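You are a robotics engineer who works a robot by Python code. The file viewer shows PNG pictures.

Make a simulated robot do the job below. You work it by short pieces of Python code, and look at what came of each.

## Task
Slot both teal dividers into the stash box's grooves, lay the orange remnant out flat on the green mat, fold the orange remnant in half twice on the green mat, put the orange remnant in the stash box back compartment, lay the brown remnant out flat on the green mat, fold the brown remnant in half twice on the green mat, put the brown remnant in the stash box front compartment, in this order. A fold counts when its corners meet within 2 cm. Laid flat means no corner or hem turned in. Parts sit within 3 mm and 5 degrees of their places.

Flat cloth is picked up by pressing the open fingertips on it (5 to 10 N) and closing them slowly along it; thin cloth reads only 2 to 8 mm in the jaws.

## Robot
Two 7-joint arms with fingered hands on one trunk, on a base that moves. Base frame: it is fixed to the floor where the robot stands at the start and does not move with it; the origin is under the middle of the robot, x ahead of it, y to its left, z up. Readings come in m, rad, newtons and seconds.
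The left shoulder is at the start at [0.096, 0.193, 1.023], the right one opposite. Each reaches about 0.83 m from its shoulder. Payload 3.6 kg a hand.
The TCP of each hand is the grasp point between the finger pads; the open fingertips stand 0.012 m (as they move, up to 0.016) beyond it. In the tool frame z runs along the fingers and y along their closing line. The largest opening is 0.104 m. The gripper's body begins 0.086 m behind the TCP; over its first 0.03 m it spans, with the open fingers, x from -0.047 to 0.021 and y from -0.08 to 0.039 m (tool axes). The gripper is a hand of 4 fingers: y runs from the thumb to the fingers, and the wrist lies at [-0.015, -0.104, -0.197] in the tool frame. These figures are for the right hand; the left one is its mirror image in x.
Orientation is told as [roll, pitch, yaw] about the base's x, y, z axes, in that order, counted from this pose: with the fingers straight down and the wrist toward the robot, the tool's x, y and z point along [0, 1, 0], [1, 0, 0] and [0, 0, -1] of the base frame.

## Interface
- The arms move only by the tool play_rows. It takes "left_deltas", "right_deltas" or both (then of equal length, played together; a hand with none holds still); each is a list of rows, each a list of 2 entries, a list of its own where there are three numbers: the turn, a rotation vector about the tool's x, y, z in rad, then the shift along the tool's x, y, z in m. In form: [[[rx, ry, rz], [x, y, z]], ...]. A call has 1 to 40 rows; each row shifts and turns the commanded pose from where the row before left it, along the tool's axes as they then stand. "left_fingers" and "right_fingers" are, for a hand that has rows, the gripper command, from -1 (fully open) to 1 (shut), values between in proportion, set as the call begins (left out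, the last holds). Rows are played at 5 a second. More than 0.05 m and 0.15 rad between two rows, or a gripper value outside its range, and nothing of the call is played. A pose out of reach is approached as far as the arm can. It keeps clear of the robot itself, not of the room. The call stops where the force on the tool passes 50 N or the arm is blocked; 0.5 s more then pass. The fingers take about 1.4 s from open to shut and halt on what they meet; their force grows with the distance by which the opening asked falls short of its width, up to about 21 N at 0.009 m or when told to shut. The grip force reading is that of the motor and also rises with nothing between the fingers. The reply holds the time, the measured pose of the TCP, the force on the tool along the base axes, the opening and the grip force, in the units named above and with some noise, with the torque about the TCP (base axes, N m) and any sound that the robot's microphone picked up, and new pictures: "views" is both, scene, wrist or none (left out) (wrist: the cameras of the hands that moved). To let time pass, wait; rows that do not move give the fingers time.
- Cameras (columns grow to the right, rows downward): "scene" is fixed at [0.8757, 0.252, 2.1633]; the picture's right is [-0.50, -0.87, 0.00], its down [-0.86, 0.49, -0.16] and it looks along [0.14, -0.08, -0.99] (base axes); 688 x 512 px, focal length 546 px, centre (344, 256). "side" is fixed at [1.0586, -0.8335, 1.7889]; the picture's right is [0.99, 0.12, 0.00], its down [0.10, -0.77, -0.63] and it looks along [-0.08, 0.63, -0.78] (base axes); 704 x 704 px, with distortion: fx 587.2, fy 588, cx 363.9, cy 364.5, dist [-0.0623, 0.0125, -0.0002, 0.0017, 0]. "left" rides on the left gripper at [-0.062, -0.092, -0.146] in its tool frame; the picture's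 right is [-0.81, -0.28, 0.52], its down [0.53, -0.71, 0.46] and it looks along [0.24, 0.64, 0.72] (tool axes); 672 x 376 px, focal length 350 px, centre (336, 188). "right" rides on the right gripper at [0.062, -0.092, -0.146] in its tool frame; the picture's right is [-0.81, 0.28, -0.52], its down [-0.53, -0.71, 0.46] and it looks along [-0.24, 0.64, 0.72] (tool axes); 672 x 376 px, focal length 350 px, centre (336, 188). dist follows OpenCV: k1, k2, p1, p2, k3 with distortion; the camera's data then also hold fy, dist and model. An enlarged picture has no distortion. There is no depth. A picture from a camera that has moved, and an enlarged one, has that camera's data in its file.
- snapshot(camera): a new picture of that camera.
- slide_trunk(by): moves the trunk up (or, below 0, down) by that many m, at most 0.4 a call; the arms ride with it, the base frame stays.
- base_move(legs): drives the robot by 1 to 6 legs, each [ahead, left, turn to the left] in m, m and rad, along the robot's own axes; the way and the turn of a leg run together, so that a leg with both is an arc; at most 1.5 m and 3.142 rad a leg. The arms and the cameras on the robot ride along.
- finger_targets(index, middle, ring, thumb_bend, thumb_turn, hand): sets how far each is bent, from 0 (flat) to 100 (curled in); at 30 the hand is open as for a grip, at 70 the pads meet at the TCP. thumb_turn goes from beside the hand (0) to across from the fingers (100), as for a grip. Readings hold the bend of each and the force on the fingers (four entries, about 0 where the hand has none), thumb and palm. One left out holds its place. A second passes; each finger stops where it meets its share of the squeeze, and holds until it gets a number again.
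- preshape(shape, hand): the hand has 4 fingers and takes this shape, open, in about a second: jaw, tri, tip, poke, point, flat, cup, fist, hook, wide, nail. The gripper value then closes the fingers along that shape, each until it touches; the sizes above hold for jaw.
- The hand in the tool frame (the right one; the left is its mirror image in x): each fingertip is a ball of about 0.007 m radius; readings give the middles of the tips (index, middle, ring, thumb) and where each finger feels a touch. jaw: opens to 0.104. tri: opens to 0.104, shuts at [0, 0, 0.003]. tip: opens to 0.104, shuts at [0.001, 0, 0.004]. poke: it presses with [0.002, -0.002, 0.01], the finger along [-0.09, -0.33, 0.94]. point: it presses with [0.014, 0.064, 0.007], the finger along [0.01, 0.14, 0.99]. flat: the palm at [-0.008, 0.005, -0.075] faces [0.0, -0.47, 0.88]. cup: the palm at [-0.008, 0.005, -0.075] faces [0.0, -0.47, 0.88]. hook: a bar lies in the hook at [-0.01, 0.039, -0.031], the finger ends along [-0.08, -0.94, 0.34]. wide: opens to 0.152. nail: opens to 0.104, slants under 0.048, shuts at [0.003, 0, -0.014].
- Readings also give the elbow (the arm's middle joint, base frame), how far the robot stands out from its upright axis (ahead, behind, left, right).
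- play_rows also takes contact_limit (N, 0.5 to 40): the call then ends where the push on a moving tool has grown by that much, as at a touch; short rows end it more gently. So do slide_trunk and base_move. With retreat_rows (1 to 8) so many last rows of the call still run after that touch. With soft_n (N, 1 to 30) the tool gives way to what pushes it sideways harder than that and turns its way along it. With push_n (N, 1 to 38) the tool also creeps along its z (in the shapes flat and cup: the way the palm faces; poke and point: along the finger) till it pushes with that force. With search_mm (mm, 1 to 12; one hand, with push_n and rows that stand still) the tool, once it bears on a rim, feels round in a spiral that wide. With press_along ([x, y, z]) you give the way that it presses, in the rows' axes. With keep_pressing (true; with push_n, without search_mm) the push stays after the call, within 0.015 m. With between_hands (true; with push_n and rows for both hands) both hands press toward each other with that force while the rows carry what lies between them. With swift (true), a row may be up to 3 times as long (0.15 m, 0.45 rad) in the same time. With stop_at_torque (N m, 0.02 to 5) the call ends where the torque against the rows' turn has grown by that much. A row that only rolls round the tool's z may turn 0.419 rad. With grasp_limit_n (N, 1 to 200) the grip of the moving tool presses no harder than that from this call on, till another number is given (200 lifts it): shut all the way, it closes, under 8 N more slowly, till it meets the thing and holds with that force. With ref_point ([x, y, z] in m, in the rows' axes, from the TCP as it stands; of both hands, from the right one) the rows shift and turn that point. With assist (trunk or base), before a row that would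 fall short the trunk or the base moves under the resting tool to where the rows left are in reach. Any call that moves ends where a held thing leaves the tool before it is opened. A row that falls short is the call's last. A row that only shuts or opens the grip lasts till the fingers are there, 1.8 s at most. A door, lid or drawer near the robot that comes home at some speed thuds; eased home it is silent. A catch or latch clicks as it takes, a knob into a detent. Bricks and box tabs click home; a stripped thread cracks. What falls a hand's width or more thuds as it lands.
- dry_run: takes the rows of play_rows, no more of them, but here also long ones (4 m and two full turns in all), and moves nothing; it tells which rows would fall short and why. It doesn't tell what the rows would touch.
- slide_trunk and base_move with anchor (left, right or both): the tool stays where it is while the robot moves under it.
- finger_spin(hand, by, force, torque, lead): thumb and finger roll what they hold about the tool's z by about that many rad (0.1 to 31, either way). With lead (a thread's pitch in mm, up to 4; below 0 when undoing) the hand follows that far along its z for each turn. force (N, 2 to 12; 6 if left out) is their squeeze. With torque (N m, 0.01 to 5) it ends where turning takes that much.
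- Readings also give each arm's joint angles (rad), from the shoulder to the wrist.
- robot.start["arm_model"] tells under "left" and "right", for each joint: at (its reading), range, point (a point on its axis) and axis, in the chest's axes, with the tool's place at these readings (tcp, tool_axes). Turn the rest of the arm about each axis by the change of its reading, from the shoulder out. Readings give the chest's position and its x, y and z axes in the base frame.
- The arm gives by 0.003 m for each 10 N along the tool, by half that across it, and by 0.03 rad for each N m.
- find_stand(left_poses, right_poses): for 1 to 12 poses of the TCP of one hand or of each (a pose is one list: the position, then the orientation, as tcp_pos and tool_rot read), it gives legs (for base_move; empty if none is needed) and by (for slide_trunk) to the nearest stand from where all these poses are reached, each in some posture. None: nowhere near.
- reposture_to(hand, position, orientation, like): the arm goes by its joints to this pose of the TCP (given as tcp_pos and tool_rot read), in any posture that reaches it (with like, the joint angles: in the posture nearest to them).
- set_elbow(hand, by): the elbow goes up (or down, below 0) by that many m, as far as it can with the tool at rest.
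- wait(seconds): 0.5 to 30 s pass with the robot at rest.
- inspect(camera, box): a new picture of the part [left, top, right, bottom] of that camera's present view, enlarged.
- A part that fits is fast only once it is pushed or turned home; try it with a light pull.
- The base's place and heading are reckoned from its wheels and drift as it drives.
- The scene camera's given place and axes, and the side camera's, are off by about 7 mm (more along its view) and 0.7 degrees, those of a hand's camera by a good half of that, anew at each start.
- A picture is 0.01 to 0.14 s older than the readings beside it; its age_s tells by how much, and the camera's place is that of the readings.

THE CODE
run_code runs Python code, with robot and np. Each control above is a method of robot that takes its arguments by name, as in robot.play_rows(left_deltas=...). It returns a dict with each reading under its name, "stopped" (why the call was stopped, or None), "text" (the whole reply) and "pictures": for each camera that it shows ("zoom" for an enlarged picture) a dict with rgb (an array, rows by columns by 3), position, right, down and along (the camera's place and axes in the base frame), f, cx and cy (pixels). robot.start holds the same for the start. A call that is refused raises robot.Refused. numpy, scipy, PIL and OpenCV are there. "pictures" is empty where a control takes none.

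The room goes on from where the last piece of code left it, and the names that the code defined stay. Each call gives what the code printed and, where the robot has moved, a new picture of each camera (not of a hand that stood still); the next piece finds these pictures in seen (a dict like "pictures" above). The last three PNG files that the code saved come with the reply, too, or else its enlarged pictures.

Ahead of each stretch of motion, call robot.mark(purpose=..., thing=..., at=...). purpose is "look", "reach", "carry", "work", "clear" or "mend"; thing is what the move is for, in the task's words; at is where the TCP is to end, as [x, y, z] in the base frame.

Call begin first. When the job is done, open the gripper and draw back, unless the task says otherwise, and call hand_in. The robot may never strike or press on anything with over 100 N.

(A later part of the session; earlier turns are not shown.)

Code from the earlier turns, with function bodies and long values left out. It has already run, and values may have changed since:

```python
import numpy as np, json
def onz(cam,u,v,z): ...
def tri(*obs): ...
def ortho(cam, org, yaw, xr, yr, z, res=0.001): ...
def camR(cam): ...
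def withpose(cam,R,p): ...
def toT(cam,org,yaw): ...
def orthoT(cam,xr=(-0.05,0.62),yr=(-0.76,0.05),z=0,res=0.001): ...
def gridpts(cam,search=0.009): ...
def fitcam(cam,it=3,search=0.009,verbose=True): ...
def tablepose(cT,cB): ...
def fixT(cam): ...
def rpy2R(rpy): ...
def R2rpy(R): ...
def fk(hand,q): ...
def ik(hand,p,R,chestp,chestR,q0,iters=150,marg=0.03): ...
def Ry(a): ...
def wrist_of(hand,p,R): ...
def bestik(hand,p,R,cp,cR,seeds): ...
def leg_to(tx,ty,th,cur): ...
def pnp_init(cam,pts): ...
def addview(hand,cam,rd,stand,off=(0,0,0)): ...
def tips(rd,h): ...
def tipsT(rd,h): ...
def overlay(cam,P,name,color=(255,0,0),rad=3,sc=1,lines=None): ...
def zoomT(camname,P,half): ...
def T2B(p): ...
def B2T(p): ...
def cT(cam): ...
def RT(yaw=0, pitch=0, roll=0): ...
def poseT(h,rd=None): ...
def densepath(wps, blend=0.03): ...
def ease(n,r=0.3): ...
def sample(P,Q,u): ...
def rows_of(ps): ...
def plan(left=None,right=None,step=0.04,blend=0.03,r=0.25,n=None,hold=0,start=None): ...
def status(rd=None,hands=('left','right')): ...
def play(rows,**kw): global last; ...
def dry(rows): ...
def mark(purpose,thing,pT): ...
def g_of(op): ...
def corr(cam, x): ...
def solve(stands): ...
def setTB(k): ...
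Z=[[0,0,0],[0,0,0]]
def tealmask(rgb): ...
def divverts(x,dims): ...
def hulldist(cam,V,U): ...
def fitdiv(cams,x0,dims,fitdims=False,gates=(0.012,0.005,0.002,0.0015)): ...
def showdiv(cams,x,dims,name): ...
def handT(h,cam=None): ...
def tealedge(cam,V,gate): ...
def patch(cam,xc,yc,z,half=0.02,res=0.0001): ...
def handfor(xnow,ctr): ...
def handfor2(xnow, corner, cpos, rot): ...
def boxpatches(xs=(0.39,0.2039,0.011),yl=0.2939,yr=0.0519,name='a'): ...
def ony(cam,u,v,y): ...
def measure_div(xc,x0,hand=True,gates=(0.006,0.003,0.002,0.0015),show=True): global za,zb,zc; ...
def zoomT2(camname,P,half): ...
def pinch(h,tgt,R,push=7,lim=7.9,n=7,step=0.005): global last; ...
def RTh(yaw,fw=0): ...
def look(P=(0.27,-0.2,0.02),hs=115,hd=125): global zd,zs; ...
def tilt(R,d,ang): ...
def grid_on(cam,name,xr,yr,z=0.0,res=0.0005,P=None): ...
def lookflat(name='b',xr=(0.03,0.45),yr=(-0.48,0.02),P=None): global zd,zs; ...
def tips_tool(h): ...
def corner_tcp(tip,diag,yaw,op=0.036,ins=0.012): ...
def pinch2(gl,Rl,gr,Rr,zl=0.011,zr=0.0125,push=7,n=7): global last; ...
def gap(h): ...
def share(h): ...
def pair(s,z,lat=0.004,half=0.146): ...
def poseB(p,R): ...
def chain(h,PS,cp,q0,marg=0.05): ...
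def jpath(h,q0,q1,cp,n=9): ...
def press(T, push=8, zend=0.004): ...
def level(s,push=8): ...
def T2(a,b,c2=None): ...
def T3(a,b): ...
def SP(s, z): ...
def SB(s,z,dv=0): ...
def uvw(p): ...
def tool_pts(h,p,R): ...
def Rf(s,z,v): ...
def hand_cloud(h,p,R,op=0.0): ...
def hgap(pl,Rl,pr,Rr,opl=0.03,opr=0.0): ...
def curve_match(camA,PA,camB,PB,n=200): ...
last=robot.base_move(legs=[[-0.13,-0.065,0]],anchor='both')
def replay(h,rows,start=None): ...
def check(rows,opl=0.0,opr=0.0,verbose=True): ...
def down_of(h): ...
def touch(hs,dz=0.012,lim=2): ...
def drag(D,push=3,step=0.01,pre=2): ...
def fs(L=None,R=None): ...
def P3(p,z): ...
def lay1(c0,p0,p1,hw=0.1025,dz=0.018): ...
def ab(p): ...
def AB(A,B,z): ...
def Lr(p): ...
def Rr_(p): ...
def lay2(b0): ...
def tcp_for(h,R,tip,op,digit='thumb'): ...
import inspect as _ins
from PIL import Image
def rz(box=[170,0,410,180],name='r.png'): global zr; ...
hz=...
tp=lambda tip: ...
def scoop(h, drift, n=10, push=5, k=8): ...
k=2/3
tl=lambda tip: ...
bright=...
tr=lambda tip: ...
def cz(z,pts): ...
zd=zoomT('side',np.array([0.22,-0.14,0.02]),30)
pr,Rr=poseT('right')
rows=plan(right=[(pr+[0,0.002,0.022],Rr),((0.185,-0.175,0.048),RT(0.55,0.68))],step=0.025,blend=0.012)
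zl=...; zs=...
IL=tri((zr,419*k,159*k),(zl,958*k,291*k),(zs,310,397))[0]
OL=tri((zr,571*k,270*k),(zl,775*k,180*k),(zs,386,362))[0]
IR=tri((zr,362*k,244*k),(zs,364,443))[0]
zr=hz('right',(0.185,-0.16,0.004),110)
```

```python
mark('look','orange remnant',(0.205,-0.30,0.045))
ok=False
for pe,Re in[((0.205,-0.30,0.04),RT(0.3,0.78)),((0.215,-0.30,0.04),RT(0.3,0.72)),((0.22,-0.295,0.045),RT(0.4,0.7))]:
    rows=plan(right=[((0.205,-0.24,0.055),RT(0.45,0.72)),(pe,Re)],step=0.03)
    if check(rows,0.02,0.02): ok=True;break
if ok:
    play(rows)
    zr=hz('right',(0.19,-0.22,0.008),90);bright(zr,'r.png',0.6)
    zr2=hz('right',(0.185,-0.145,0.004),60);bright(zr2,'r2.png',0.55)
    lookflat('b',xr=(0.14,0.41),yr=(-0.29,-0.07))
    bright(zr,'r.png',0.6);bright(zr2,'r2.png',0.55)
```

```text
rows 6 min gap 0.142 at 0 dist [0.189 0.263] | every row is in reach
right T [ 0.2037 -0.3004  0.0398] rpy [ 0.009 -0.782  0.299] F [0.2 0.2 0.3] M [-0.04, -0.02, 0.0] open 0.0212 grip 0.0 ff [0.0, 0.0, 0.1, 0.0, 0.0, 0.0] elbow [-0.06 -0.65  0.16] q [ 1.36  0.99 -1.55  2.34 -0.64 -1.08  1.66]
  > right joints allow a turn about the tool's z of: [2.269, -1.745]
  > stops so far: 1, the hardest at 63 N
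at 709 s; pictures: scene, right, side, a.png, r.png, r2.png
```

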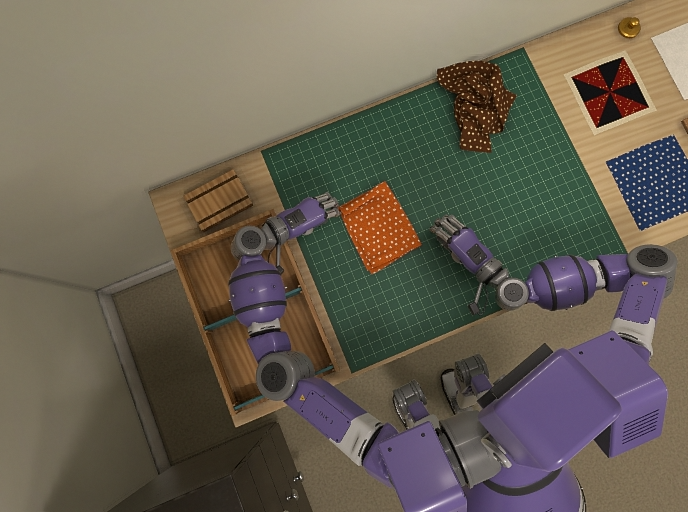

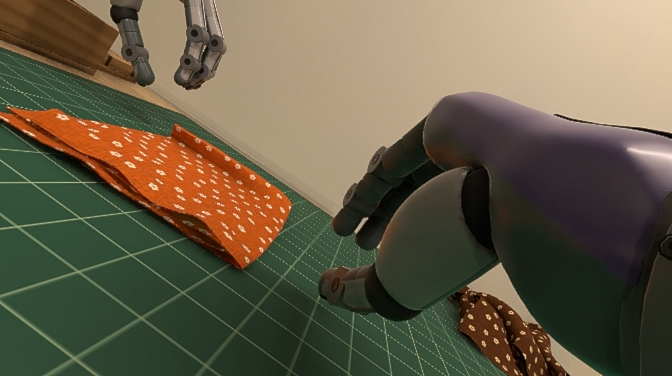

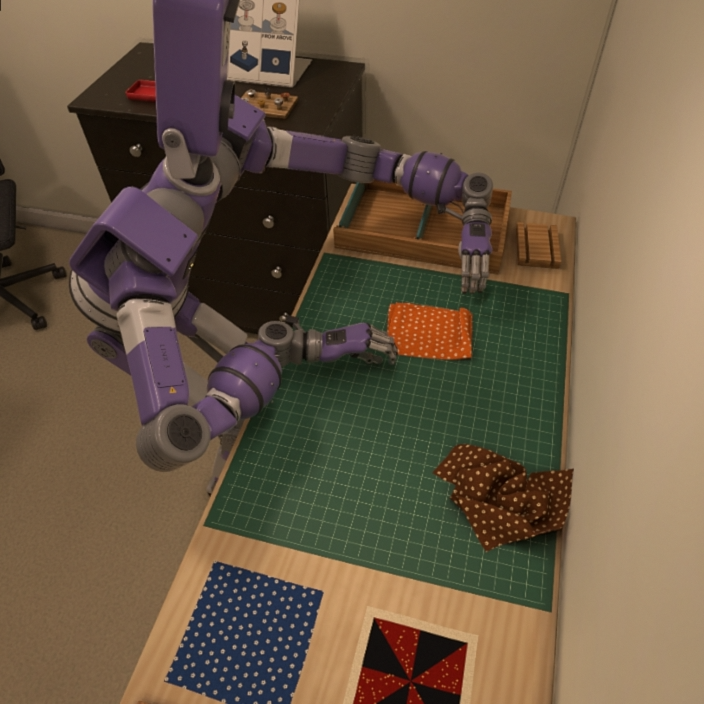

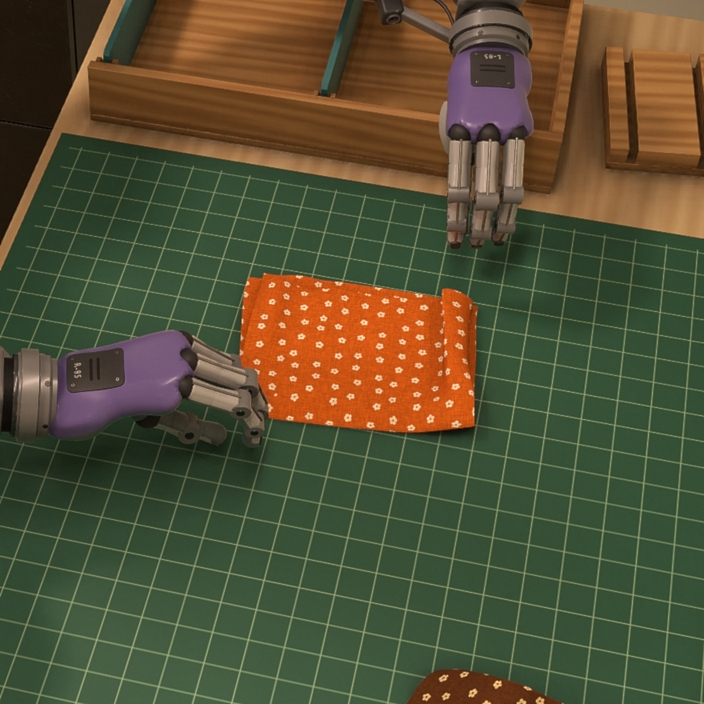

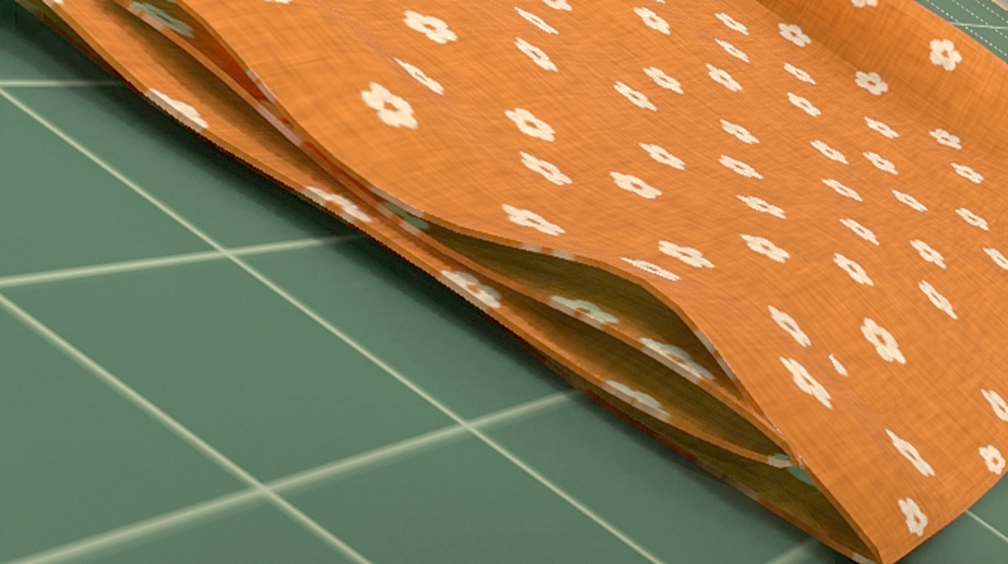

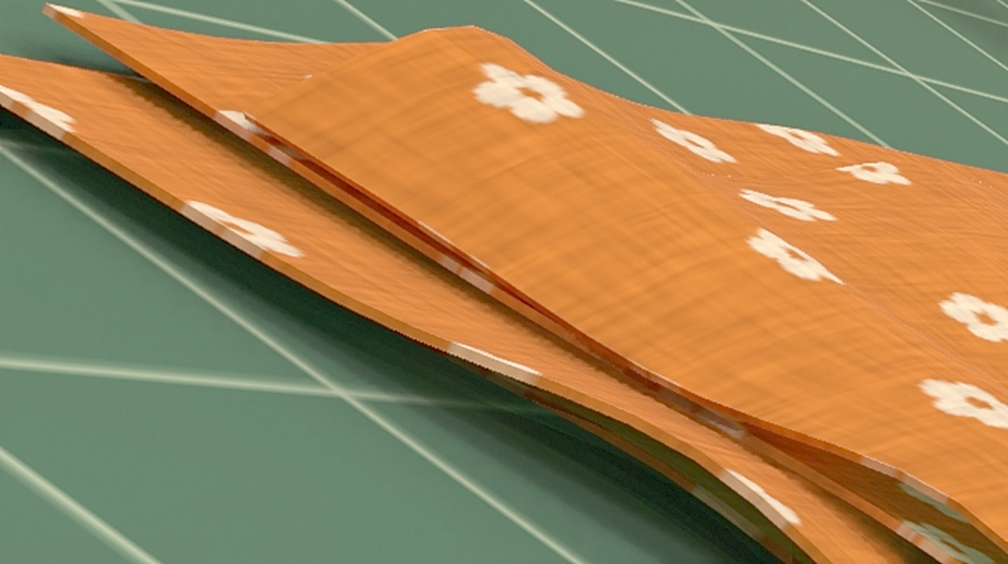

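```python
def onx(cam,u,v,x):
    a=onz(cam,u,v,0.0);b=onz(cam,u,v,0.02);t=(x-a[0])/(b[0]-a[0]);return a+t*(b-a)
print('B edge')
for uv in[(520,390),(560,408),(620,440),(700,490),(790,560)]: print(uv,[np.round(onz(zr2,uv[0]*k,uv[1]*k,zz),4) for zz in(0.001,0.003)])
print('grid',onz(zr2,340*k,393*k,0),onz(zr2,540*k,408*k,0))
for uv in[(130,85),(330,215),(575,390),(700,465),(860,558)]: print('B/bottom',uv,np.round(onz(zr,uv[0]*k,uv[1]*k,0.001),4))
print('inner tip',[np.round(onx(zr,795*k,465*k,x),4) for x in(0.19,0.195,0.2)])
print('outer tip',[np.round(onx(zr,885*k,566*k,x),4) for x in(0.19,0.195,0.2)])
for uv in[(330,160),(420,222),(560,255),(660,285),(740,385),(810,480)]: print('OL',uv,np.round(onx(zr,uv[0]*k,uv[1]*k,0.193),4))
Image.open('b.png').resize((1000,int(1000*Image.open('b.png').size[1]/Image.open('b.png').size[0]))).save('b.png')
```

```text
B edge
(520, 390) [array([ 0.1925, -0.1504,  0.001 ]), array([ 0.188, -0.154,  0.003])]
(560, 408) [array([ 0.1937, -0.1522,  0.001 ]), array([ 0.1892, -0.1558,  0.003 ])]
(620, 440) [array([ 0.195 , -0.1556,  0.001 ]), array([ 0.1904, -0.1591,  0.003 ])]
(700, 490) [array([ 0.1958, -0.161 ,  0.001 ]), array([ 0.1913, -0.1644,  0.003 ])]
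(790, 560) [array([ 0.1952, -0.1689,  0.001 ]), array([ 0.1906, -0.172 ,  0.003 ])]
grid [ 0.1806 -0.1509  0.    ] [ 0.1943 -0.1506  0.    ]
B/bottom (130, 85) [ 0.1944 -0.1783  0.001 ]
B/bottom (330, 215) [ 0.1967 -0.1998  0.001 ]
B/bottom (575, 390) [ 0.1967 -0.2282  0.001 ]
B/bottom (700, 465) [ 0.1992 -0.2411  0.001 ]
B/bottom (860, 558) [ 0.2031 -0.2578  0.001 ]
inner tip [array([ 0.19  , -0.2506,  0.0099]), array([ 0.195 , -0.2495,  0.0079]), array([ 0.2   , -0.2484,  0.0059])]
outer tip [array([ 0.19  , -0.2622,  0.0072]), array([ 0.195 , -0.2614,  0.0052]), array([ 0.2   , -0.2606,  0.0031])]
OL (330, 160) [ 0.193  -0.1989  0.0068]
OL (420, 222) [ 0.193  -0.2091  0.0069]
OL (560, 255) [ 0.193  -0.2216  0.0119]
OL (660, 285) [ 0.193  -0.2308  0.015 ]
OL (740, 385) [ 0.193  -0.2418  0.0118]
OL (810, 480) [ 0.193  -0.2518  0.0084]
at 709 s; pictures: b.png
```

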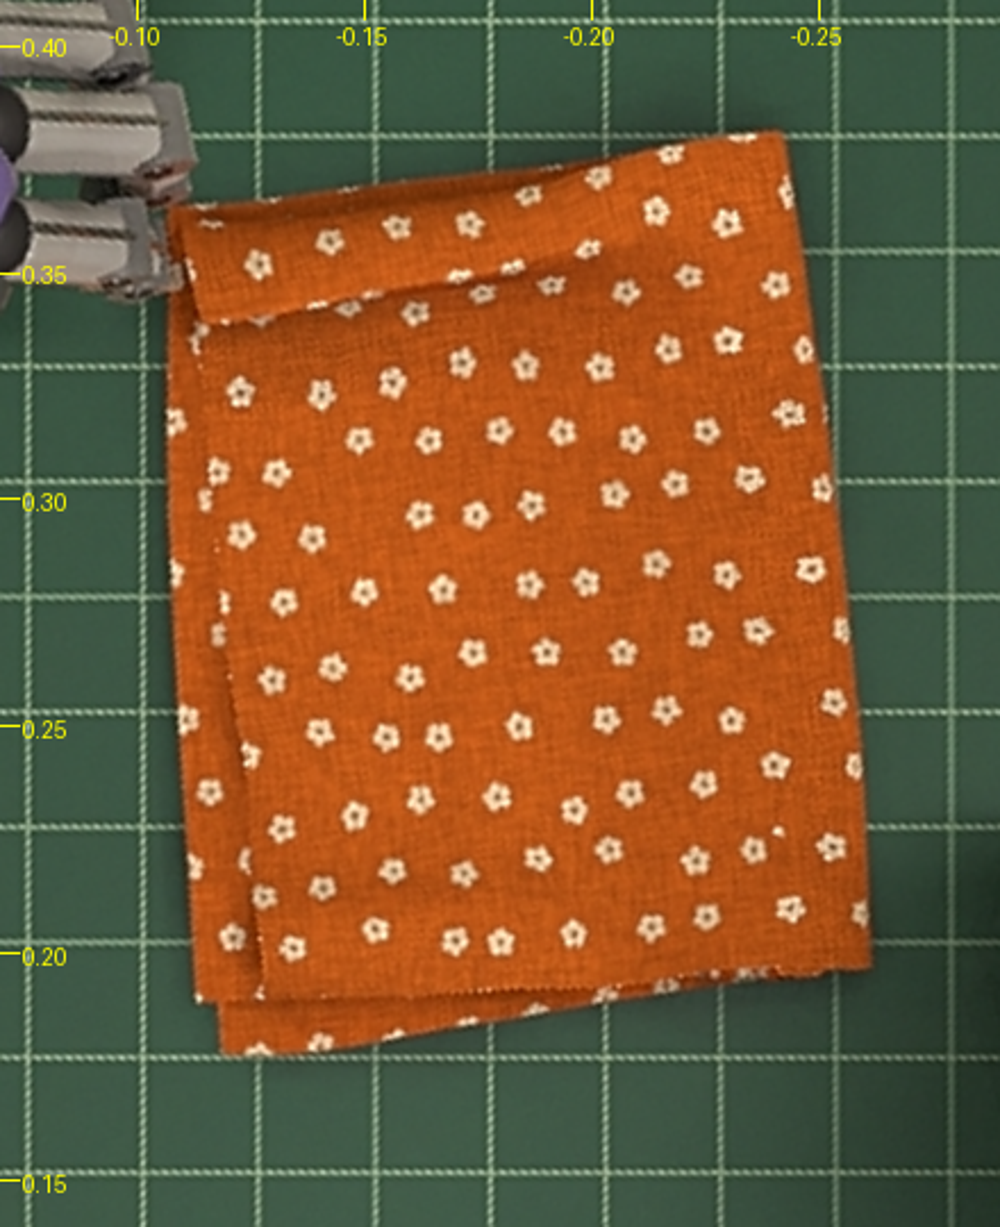

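```python
Rf=RT(0.12,-0.22)
tf=lambda tip: tcp_for('left',Rf,tip,0.05,'fingers')
W=[((0.325,-0.11,0.075),RT(-0.7,0.15)),(tf((0.322,-0.162,0.04)),Rf),(tf((0.326,-0.162,0.026)),Rf)]
rows=plan(left=W,step=0.035,blend=0.012)
mark('work','orange remnant',tf((0.357,-0.16,0.018)))
if check(rows,0.05,0.02):
    play(rows,left_fingers=g_of(0.05));print(tipsT(last,'left'))
    rows=plan(left=[(tf((0.345,-0.16,0.0245)),Rf),(tf((0.357,-0.159,0.019)),Rf)],step=0.008,blend=0.006)
    play(rows);print(tipsT(last,'left'))
    zl=hz('left',(0.35,-0.19,0.015),130)
    zd=zoomT('side',np.array([0.30,-0.18,0.02]),55);Image.fromarray(zd['rgb']).save('a.png')
    zr=hz('right',(0.33,-0.18,0.015),70)
```

```text
rows 21 min gap 0.095 at 20 dist [0.16  0.263] | every row is in reach
left T [ 0.2958 -0.1684  0.0371] rpy [0.005 0.222 0.122] F [-0.2  0.1  0.4] M [-0.02, 0.02, 0.01] open 0.0494 grip 0.0 ff [0.0, 0.0, 0.0, 0.0, 0.0, 0.1] elbow [0.08 0.08 0.27] q [ 2.05  0.44 -1.61  1.56  1.1  -1.37  1.3 ]
  > left joints allow a turn about the tool's z of: [1.92, -1.571]
  > stops so far: 1, the hardest at 63 N
[[ 0.3268 -0.1701  0.0267]
 [ 0.3251 -0.1538  0.0264]
 [ 0.3239 -0.137   0.0281]
 [ 0.2629 -0.1719  0.0409]]
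left T [ 0.327  -0.1639  0.0289] rpy [-0.003  0.218  0.121] F [ 0.4 -0.6  0.5] M [-0.01, 0.02, 0.02] open 0.0494 grip 0.0 ff [0.1, 0.0, 0.1, 0.1, 0.0, 0.1] elbow [0.09 0.07 0.27] q [ 2.02  0.39 -1.6   1.4   1.1  -1.31  1.2 ]
  > left joints allow a turn about the tool's z of: [1.571, -1.222]
  > stops so far: 1, the hardest at 63 N
[[ 0.358  -0.1657  0.0186]
 [ 0.3564 -0.1493  0.0182]
 [ 0.3551 -0.1325  0.0198]
 [ 0.2941 -0.1674  0.0325]]
at 715 s; pictures: scene, left, side, l.png, a.png, r.png
```

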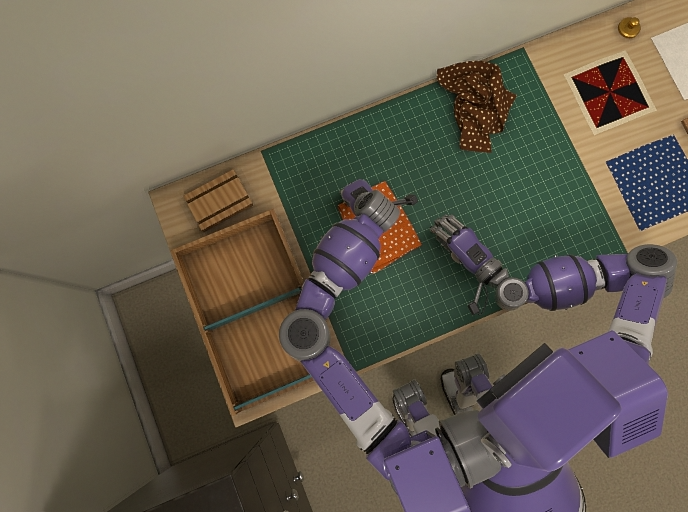

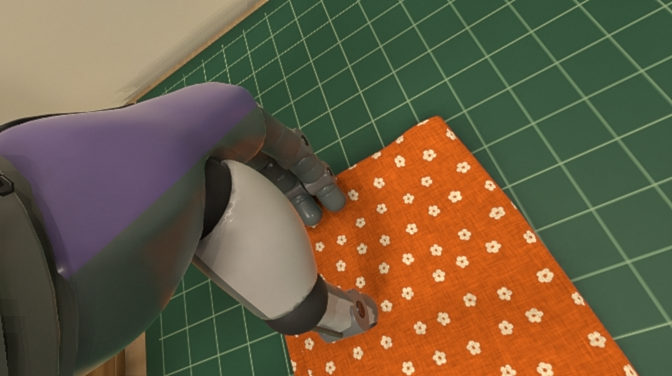

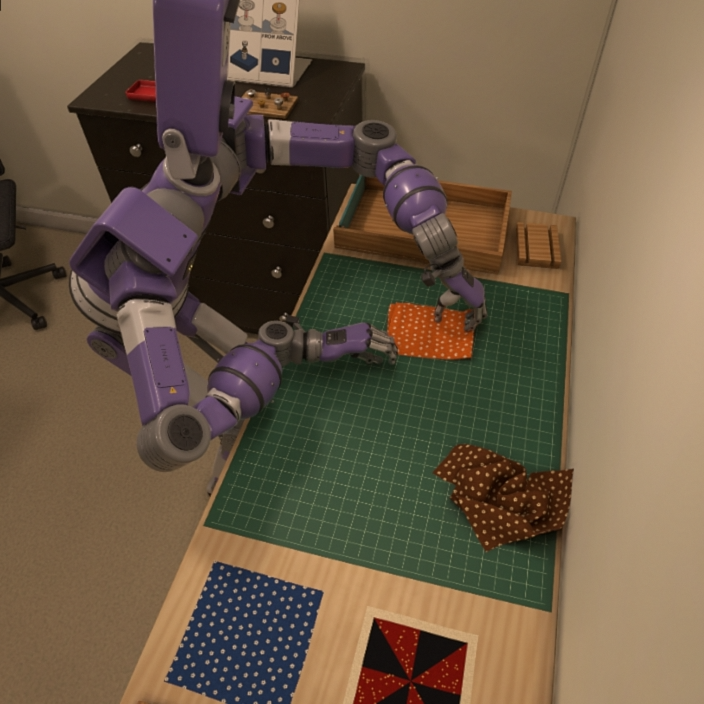

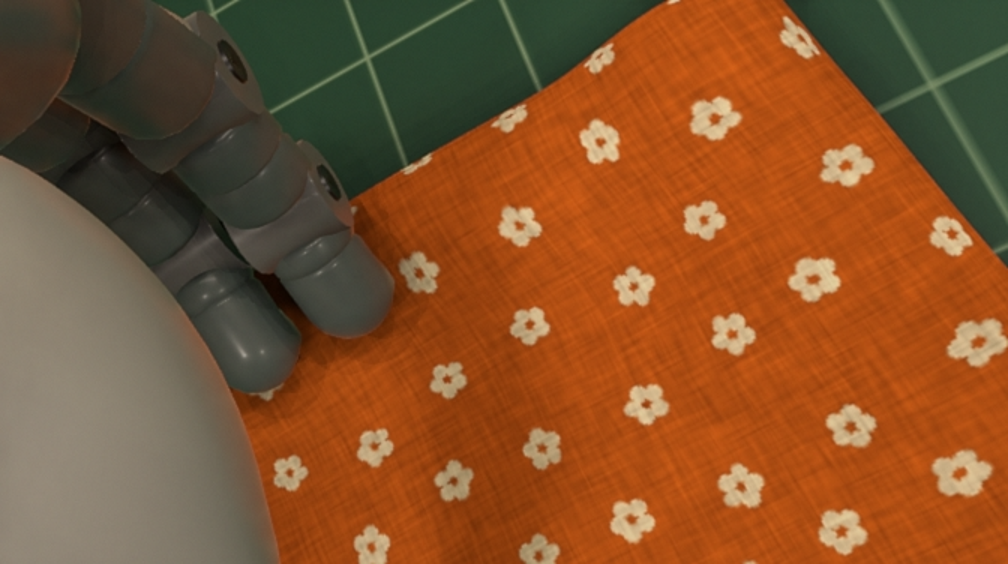

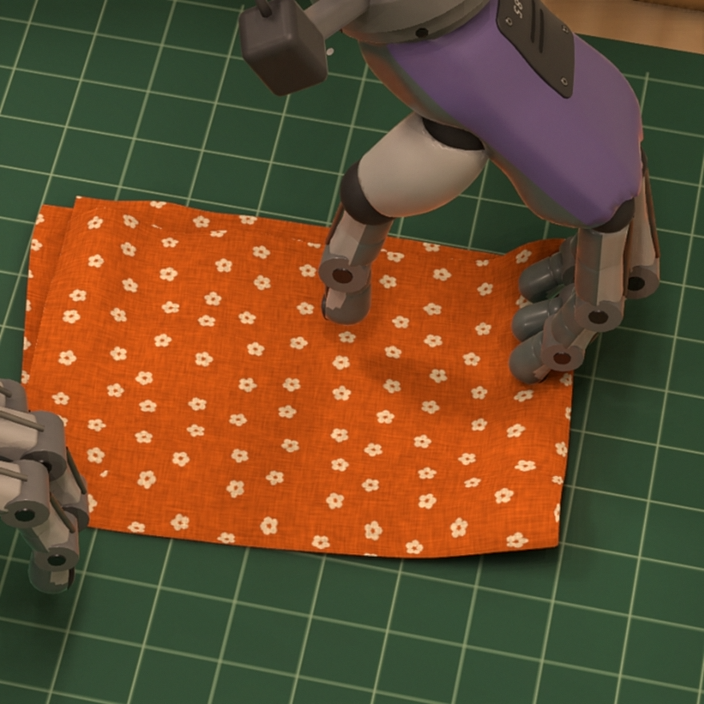

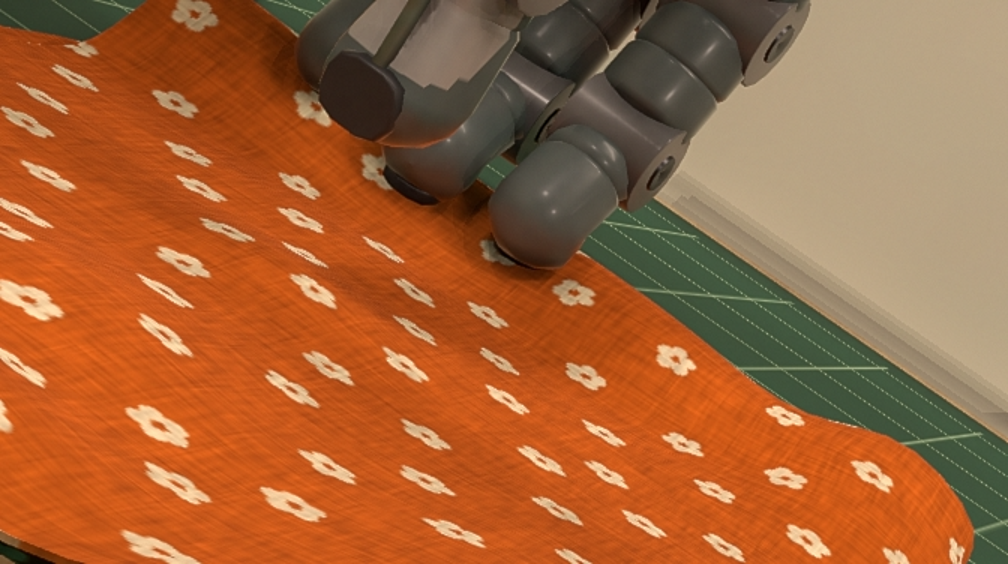

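```python
Rs=RT(0.1,-0.045)
mark('clear','orange remnant',(0.358,-0.178,0.065))
p0,R0_=poseT('left')
rows=plan(left=[(p0+[0.002,0,0.025],R0_),((0.358,-0.178,0.068),Rs)],step=0.02,blend=0.012,hold=6)
if check(rows,0.05,0.02):
    play(rows)
    zr=hz('right',(0.185,-0.135,0.004),60);bright(zr,'r.png',0.7)
    zs=zoomT('scene',np.array([0.27,-0.17,0.0]),52);Image.fromarray(zs['rgb']).save('b.png')
    zd=zoomT('side',np.array([0.29,-0.18,0.02]),55);Image.fromarray(zd['rgb']).save('a.png')
    zl=handT('left')
```

```text
rows 12 min gap 0.109 at 0 dist [0.184 0.198] | every row is in reach
left T [ 0.3568 -0.1785  0.0704] rpy [-0.005  0.05   0.093] F [-0.1  0.1  0.3] M [-0.01, 0.0, 0.01] open 0.0494 grip 0.0 ff [0.1, 0.0, 0.1, 0.1, 0.1, 0.0] elbow [0.09 0.06 0.29] q [ 2.09  0.36 -1.61  1.41  0.99 -1.28  1.24]
  > left joints allow a turn about the tool's z of: [1.571, -1.222]
  > stops so far: 1, the hardest at 63 N
at 718 s; pictures: scene, left, side, r.png, b.png, a.png
```

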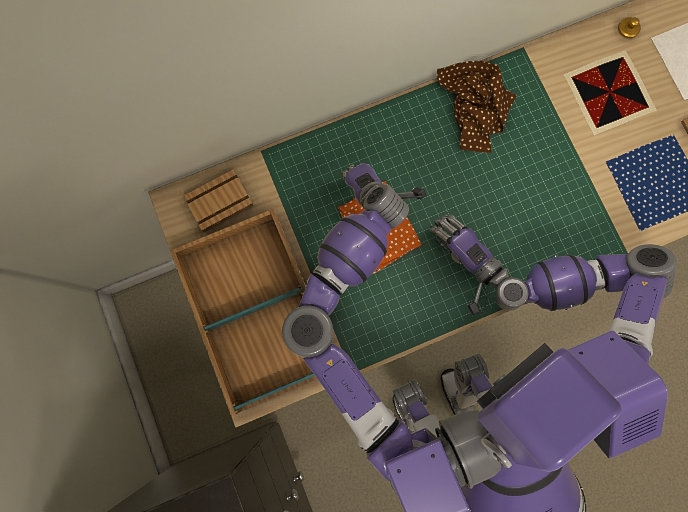

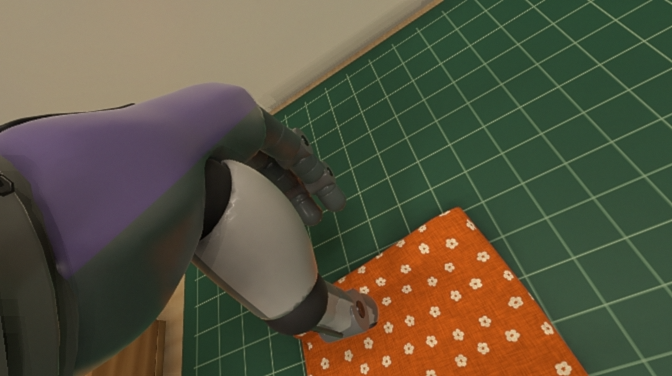

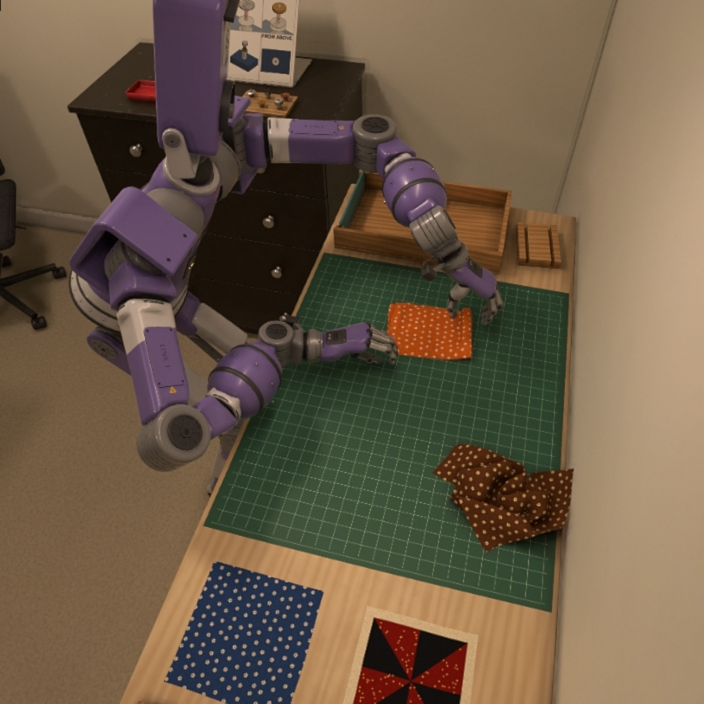

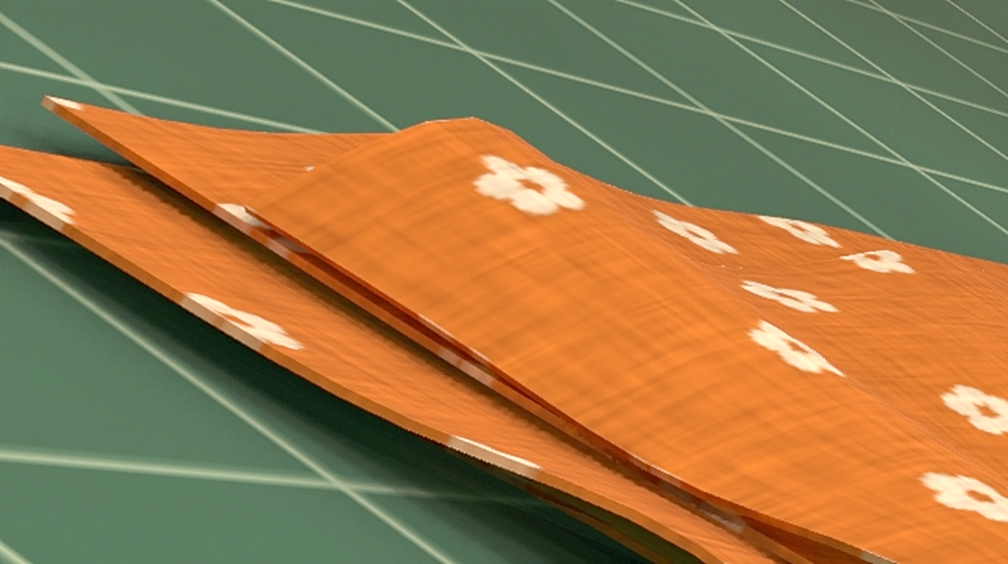

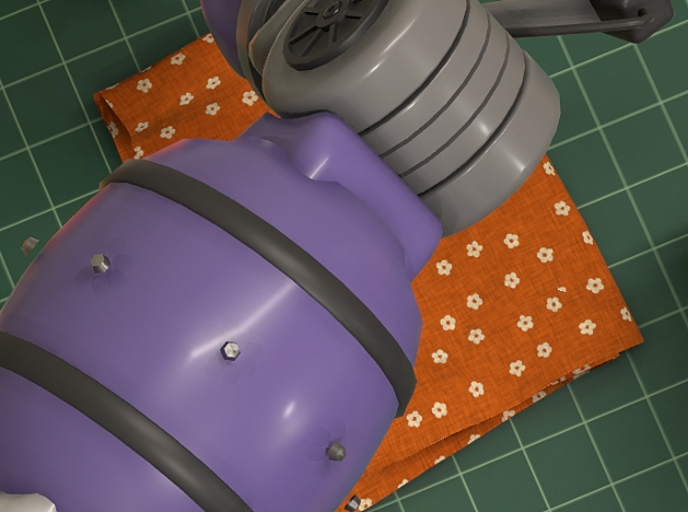

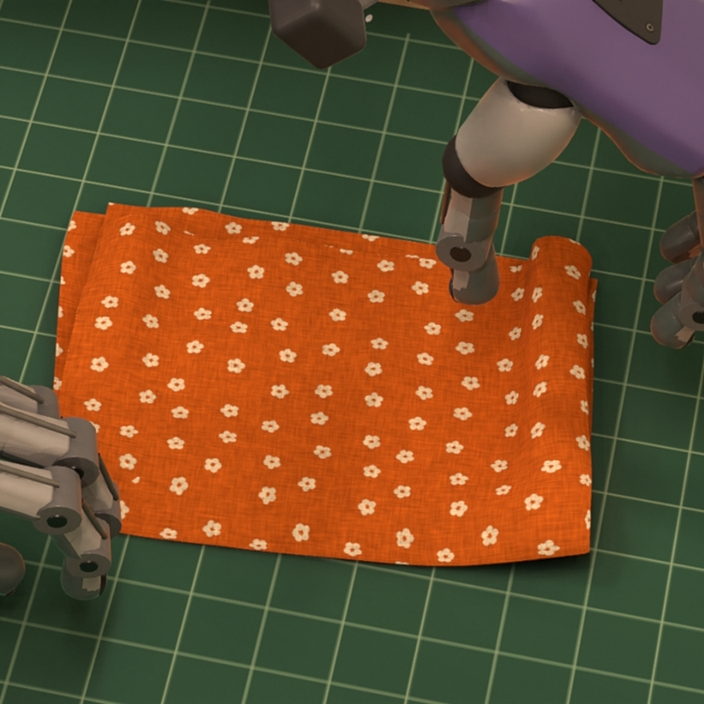

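```python
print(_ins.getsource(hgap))
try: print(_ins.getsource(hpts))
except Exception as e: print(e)
Y=np.pi/2+0.02
WC=[((0.30,-0.178,0.19),RT(0.2,0)),((0.295,-0.07,0.24),RT(0.9,0.0)),((0.298,0.06,0.24),RT(Y,0.0)),((0.298,0.098,0.225),RT(Y,0.0)),((0.298,0.095,0.19),RT(Y,-0.03)),((0.298,0.078,0.17),RT(Y,-0.06))]
WL=[((0.298,0.13,0.149),RT(Y,-0.12)),((0.298,0.168,0.123),RT(Y,-0.15)),((0.298,0.20,0.085),RT(Y,-0.15)),((0.298,0.221,0.047),RT(Y,-0.12)),((0.298,0.233,0.032),RT(Y,-0.1))]
rows=plan(left=WC+WL,step=0.06,r=0)
print(len(rows['left_deltas']));check(rows,0,0.02)
```

```text
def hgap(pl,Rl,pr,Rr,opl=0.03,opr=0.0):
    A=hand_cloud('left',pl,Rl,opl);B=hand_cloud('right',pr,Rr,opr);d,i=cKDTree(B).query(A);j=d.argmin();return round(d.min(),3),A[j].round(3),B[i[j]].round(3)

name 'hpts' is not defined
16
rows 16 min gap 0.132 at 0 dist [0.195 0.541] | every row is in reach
at 718 s; pictures: scene, side
```

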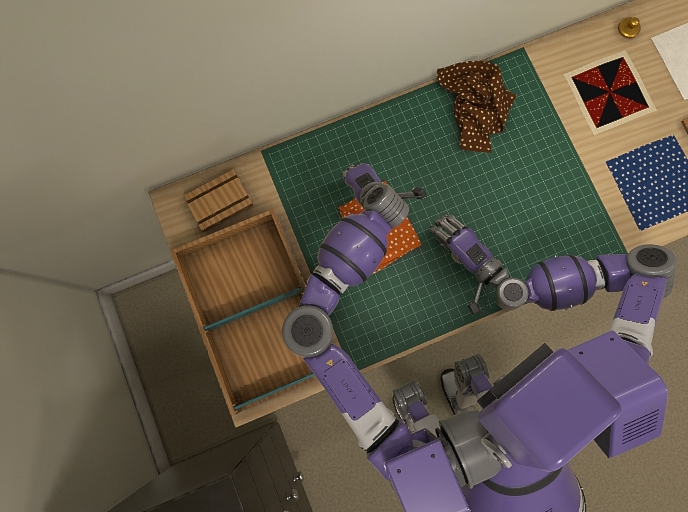

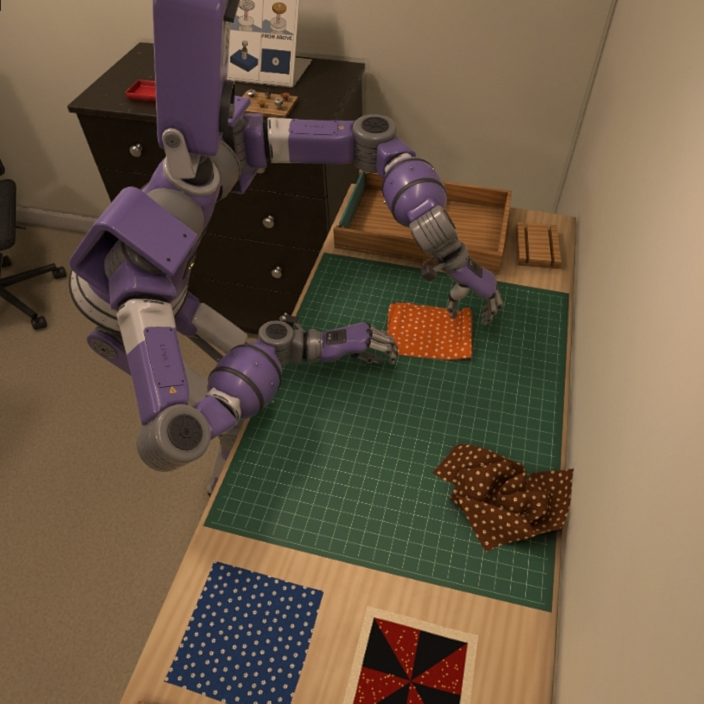

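```python
mark('reach','orange remnant',(0.3555,-0.178,0.013))
play(plan(left=[((0.3555,-0.179,0.03),Rs)],step=0.02))
s=press({'left':((0.3555,-0.179),Rs)},push=5)
print(tipsT(last,'left'))
if abs(s['left'][0])>0.014: s=level(s,5)
scoop('left',-0.022)
play({'left_deltas':[Z]*4},push_n=4,grasp_limit_n=14,left_fingers=1);print(gap('left'))
zl=hz('left',(0.33,-0.18,0.03),130)
zd=zoomT('side',np.array([0.29,-0.18,0.02]),55);Image.fromarray(zd['rgb']).save('a.png')
zr=hz('right',(0.33,-0.18,0.025),70)
```

```text
left T [ 0.3554 -0.1795  0.0287] rpy [0.001 0.039 0.105] F [ 0.1 -0.3  0. ] M [-0.02, 0.02, 0.0] open 0.0494 grip 0.1 ff [0.0, 0.0, 0.0, 0.0, 0.1, 0.0] elbow [0.09 0.06 0.27] q [ 2.01  0.35 -1.64  1.4   0.91 -1.24  1.29]
  > left joints allow a turn about the tool's z of: [1.571, -1.222]
  > stops so far: 1, the hardest at 63 N
STOPPED: stopped in row 6 (left hand): the force on the tool changed by as much as was asked; the commanded pose now lies on the row's line, as far along as the tool got
left T [ 0.3568 -0.1795  0.0135] rpy [0.004 0.045 0.106] F [-0.6 -0.2  1.2] M [0.0, -0.03, 0.02] open 0.0502 grip 0.0 ff [0.6, 0.1, 0.1, 0.0, 0.0, 0.0] elbow [0.09 0.06 0.26] q [ 2.    0.34 -1.66  1.37  0.9  -1.21  1.3 ]
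  > left_touch: [[-0.0096, 0.0345, 0.0128], -, -, -]
  > left joints allow a turn about the tool's z of: [1.571, -1.222]
  > stops so far: 1, the hardest at 63 N
  > stopped in row 6 (left hand): the force on the tool changed by as much as was asked; the commanded pose now lies on the row's line, as far along as the tool got
left T [ 0.3569 -0.1793  0.0131] rpy [0.    0.041 0.103] F [-0.3 -0.3  3.9] M [-0.02, -0.08, 0.01] open 0.0502 grip 0.0 ff [3.5, 0.0, 0.1, 0.0, 0.1, 0.0] elbow [0.09 0.06 0.26] q [ 2.    0.35 -1.66  1.38  0.9  -1.2   1.3 ]
  > left_touch: [[-0.0097, 0.0339, 0.0121], -, -, -]
  > left joints allow a turn about the tool's z of: [1.571, -1.222]
  > stops so far: 1, the hardest at 63 N
{'left': (0.0206, 3.9)}
[[ 0.3892 -0.1815  0.0084]
 [ 0.3879 -0.1652  0.0081]
 [ 0.3866 -0.1484  0.0099]
 [ 0.3237 -0.1822  0.0109]]
left T [ 0.3579 -0.1777  0.0121] rpy [-0.003  0.033  0.103] F [-0.1 -0.8  5. ] M [-0.03, -0.11, -0.03] open 0.0505 grip 0.1 ff [3.4, 0.1, 0.0, 0.0, 0.1, 0.0] elbow [0.09 0.06 0.26] q [ 1.99  0.35 -1.67  1.39  0.88 -1.2   1.31]
  > left_touch: [[-0.0098, 0.0334, 0.012], -, -, -]
  > left joints allow a turn about the tool's z of: [1.571, -1.222]
  > stops so far: 1, the hardest at 63 N
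{'left': (0.0221, 5.0)}
left T [ 0.3335 -0.1813  0.0142] rpy [0.001 0.038 0.103] F [ 0.7 -0.2  5.3] M [0.01, -0.01, 0.03] open 0.0001 grip 7.8 ff [0.0, 0.0, 0.0, 0.0, 0.1, 0.1] elbow [0.09 0.07 0.26] q [ 1.99  0.38 -1.66  1.5   0.86 -1.26  1.37]
  > left joints allow a turn about the tool's z of: [1.92, -1.396]
  > stops so far: 1, the hardest at 63 N
gap 0.0175
[[ 0.3394 -0.1867  0.0088]
 [ 0.3375 -0.1701  0.0091]
 [ 0.3302 -0.1544  0.0135]
 [ 0.3212 -0.1818  0.0109]]
left T [ 0.3337 -0.1812  0.0144] rpy [0.001 0.038 0.103] F [ 0.5 -1.1  3.2] M [0.0, 0.07, 0.03] open 0.0001 grip 13.8 ff [0.0, 0.0, 0.0, 0.0, 0.0, 0.0] elbow [0.09 0.07 0.26] q [ 1.99  0.39 -1.66  1.5   0.86 -1.26  1.37]
  > left joints allow a turn about the tool's z of: [1.92, -1.396]
  > stops so far: 1, the hardest at 63 N
0.016
at 726 s; pictures: scene, left, side, l.png, a.png, r.png
```

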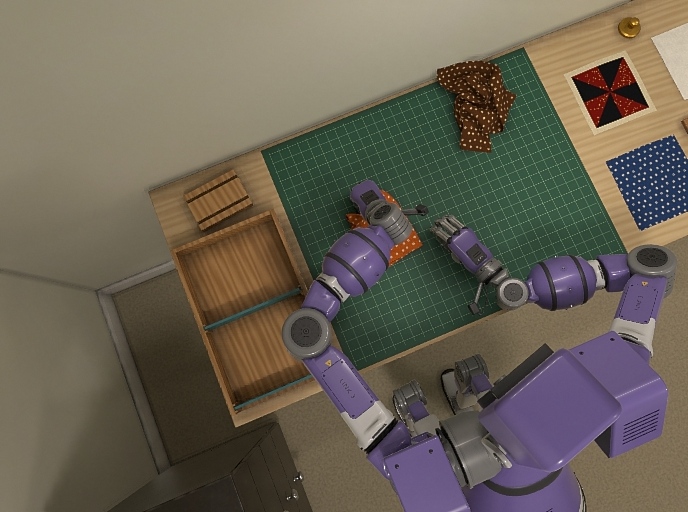

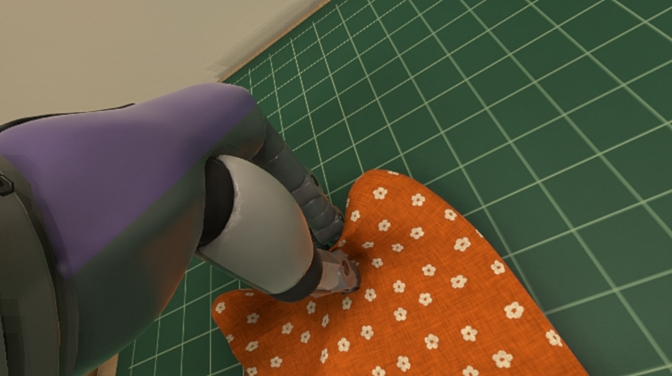

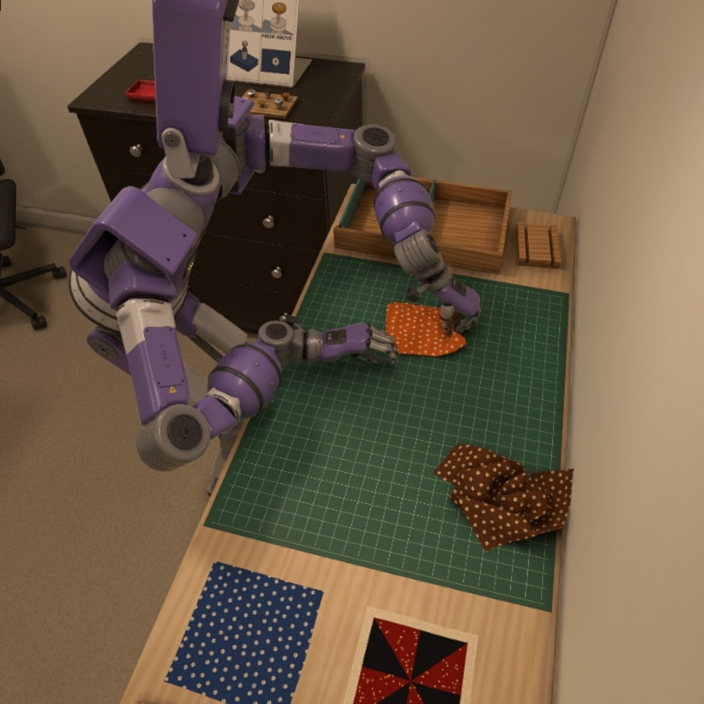

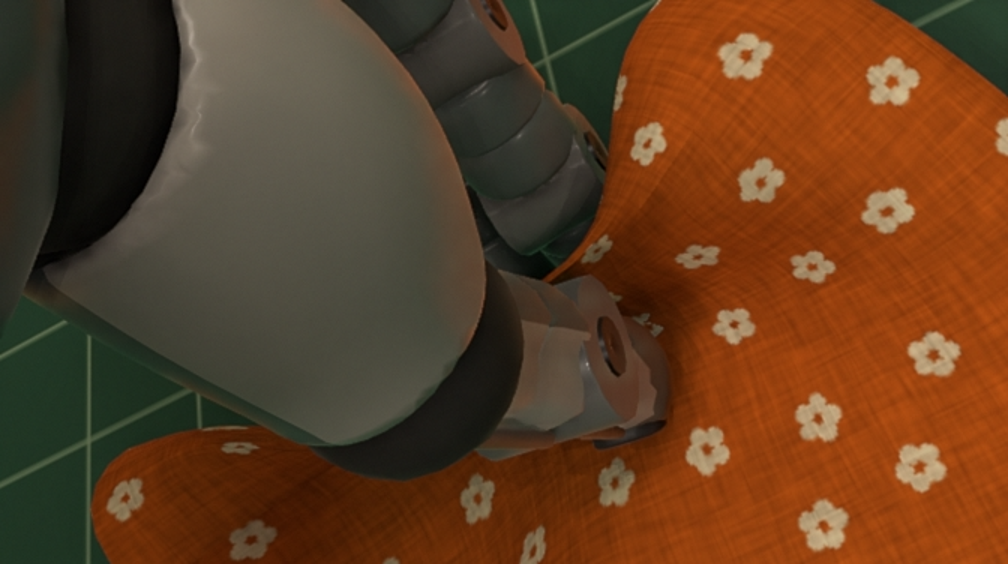

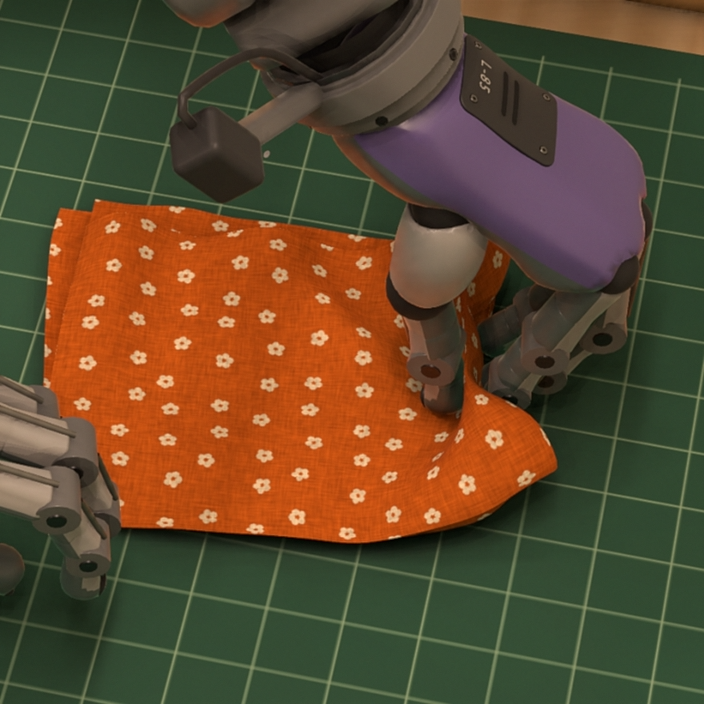

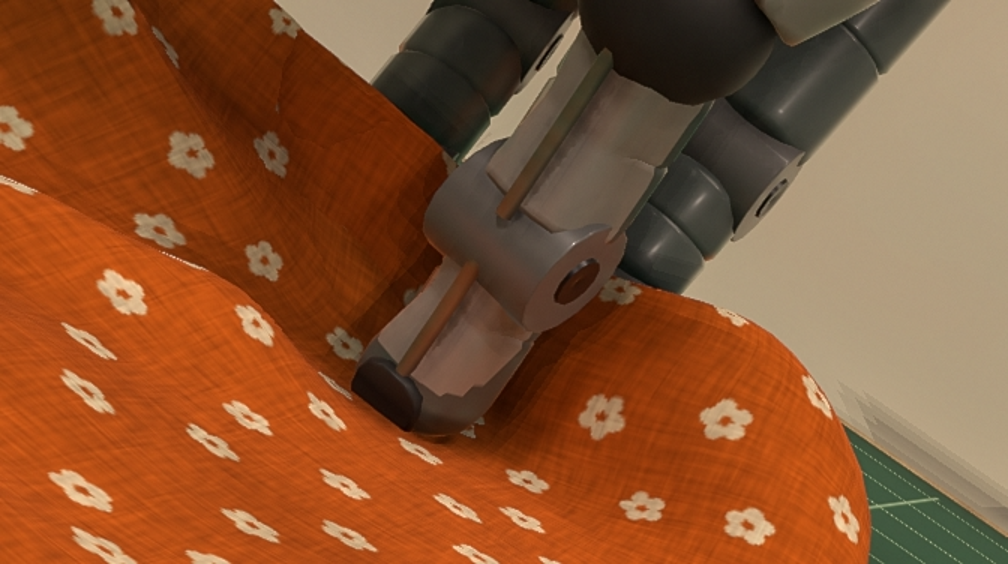

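```python
mark('carry','orange remnant',(0.298,0.233,0.032))
rows=plan(left=[((0.329,-0.181,0.045),Rs),((0.305,-0.18,0.115),RT(0.1,0.0)),((0.285,-0.175,0.19),RT(0.15,0.0))],step=0.025)
if check(rows,0,0.02):
    play(rows);print(gap('left'))
    zr=hz('right',(0.275,-0.15,0.05),130);bright(zr,'r.png',0.75)
    zd=zoomT('side',np.array([0.28,-0.17,0.10]),65);Image.fromarray(zd['rgb']).save('a.png')
```

```text
rows 9 min gap 0.069 at 0 dist [0.17  0.211] | every row is in reach
left T [ 0.2847 -0.1739  0.188 ] rpy [0.    0.001 0.148] F [-0.1 -0.  -0.4] M [0.02, -0.02, -0.01] open 0.0001 grip 14.1 ff [0.0, 0.0, 0.0, 0.0, 0.0, 0.0] elbow [0.08 0.09 0.35] q [ 2.27  0.47 -1.49  1.77  1.09 -1.6   1.41]
  > left joints allow a turn about the tool's z of: [2.618, -1.92]
  > stops so far: 1, the hardest at 63 N
0.016
at 728 s; pictures: scene, left, side, r.png, a.png
```

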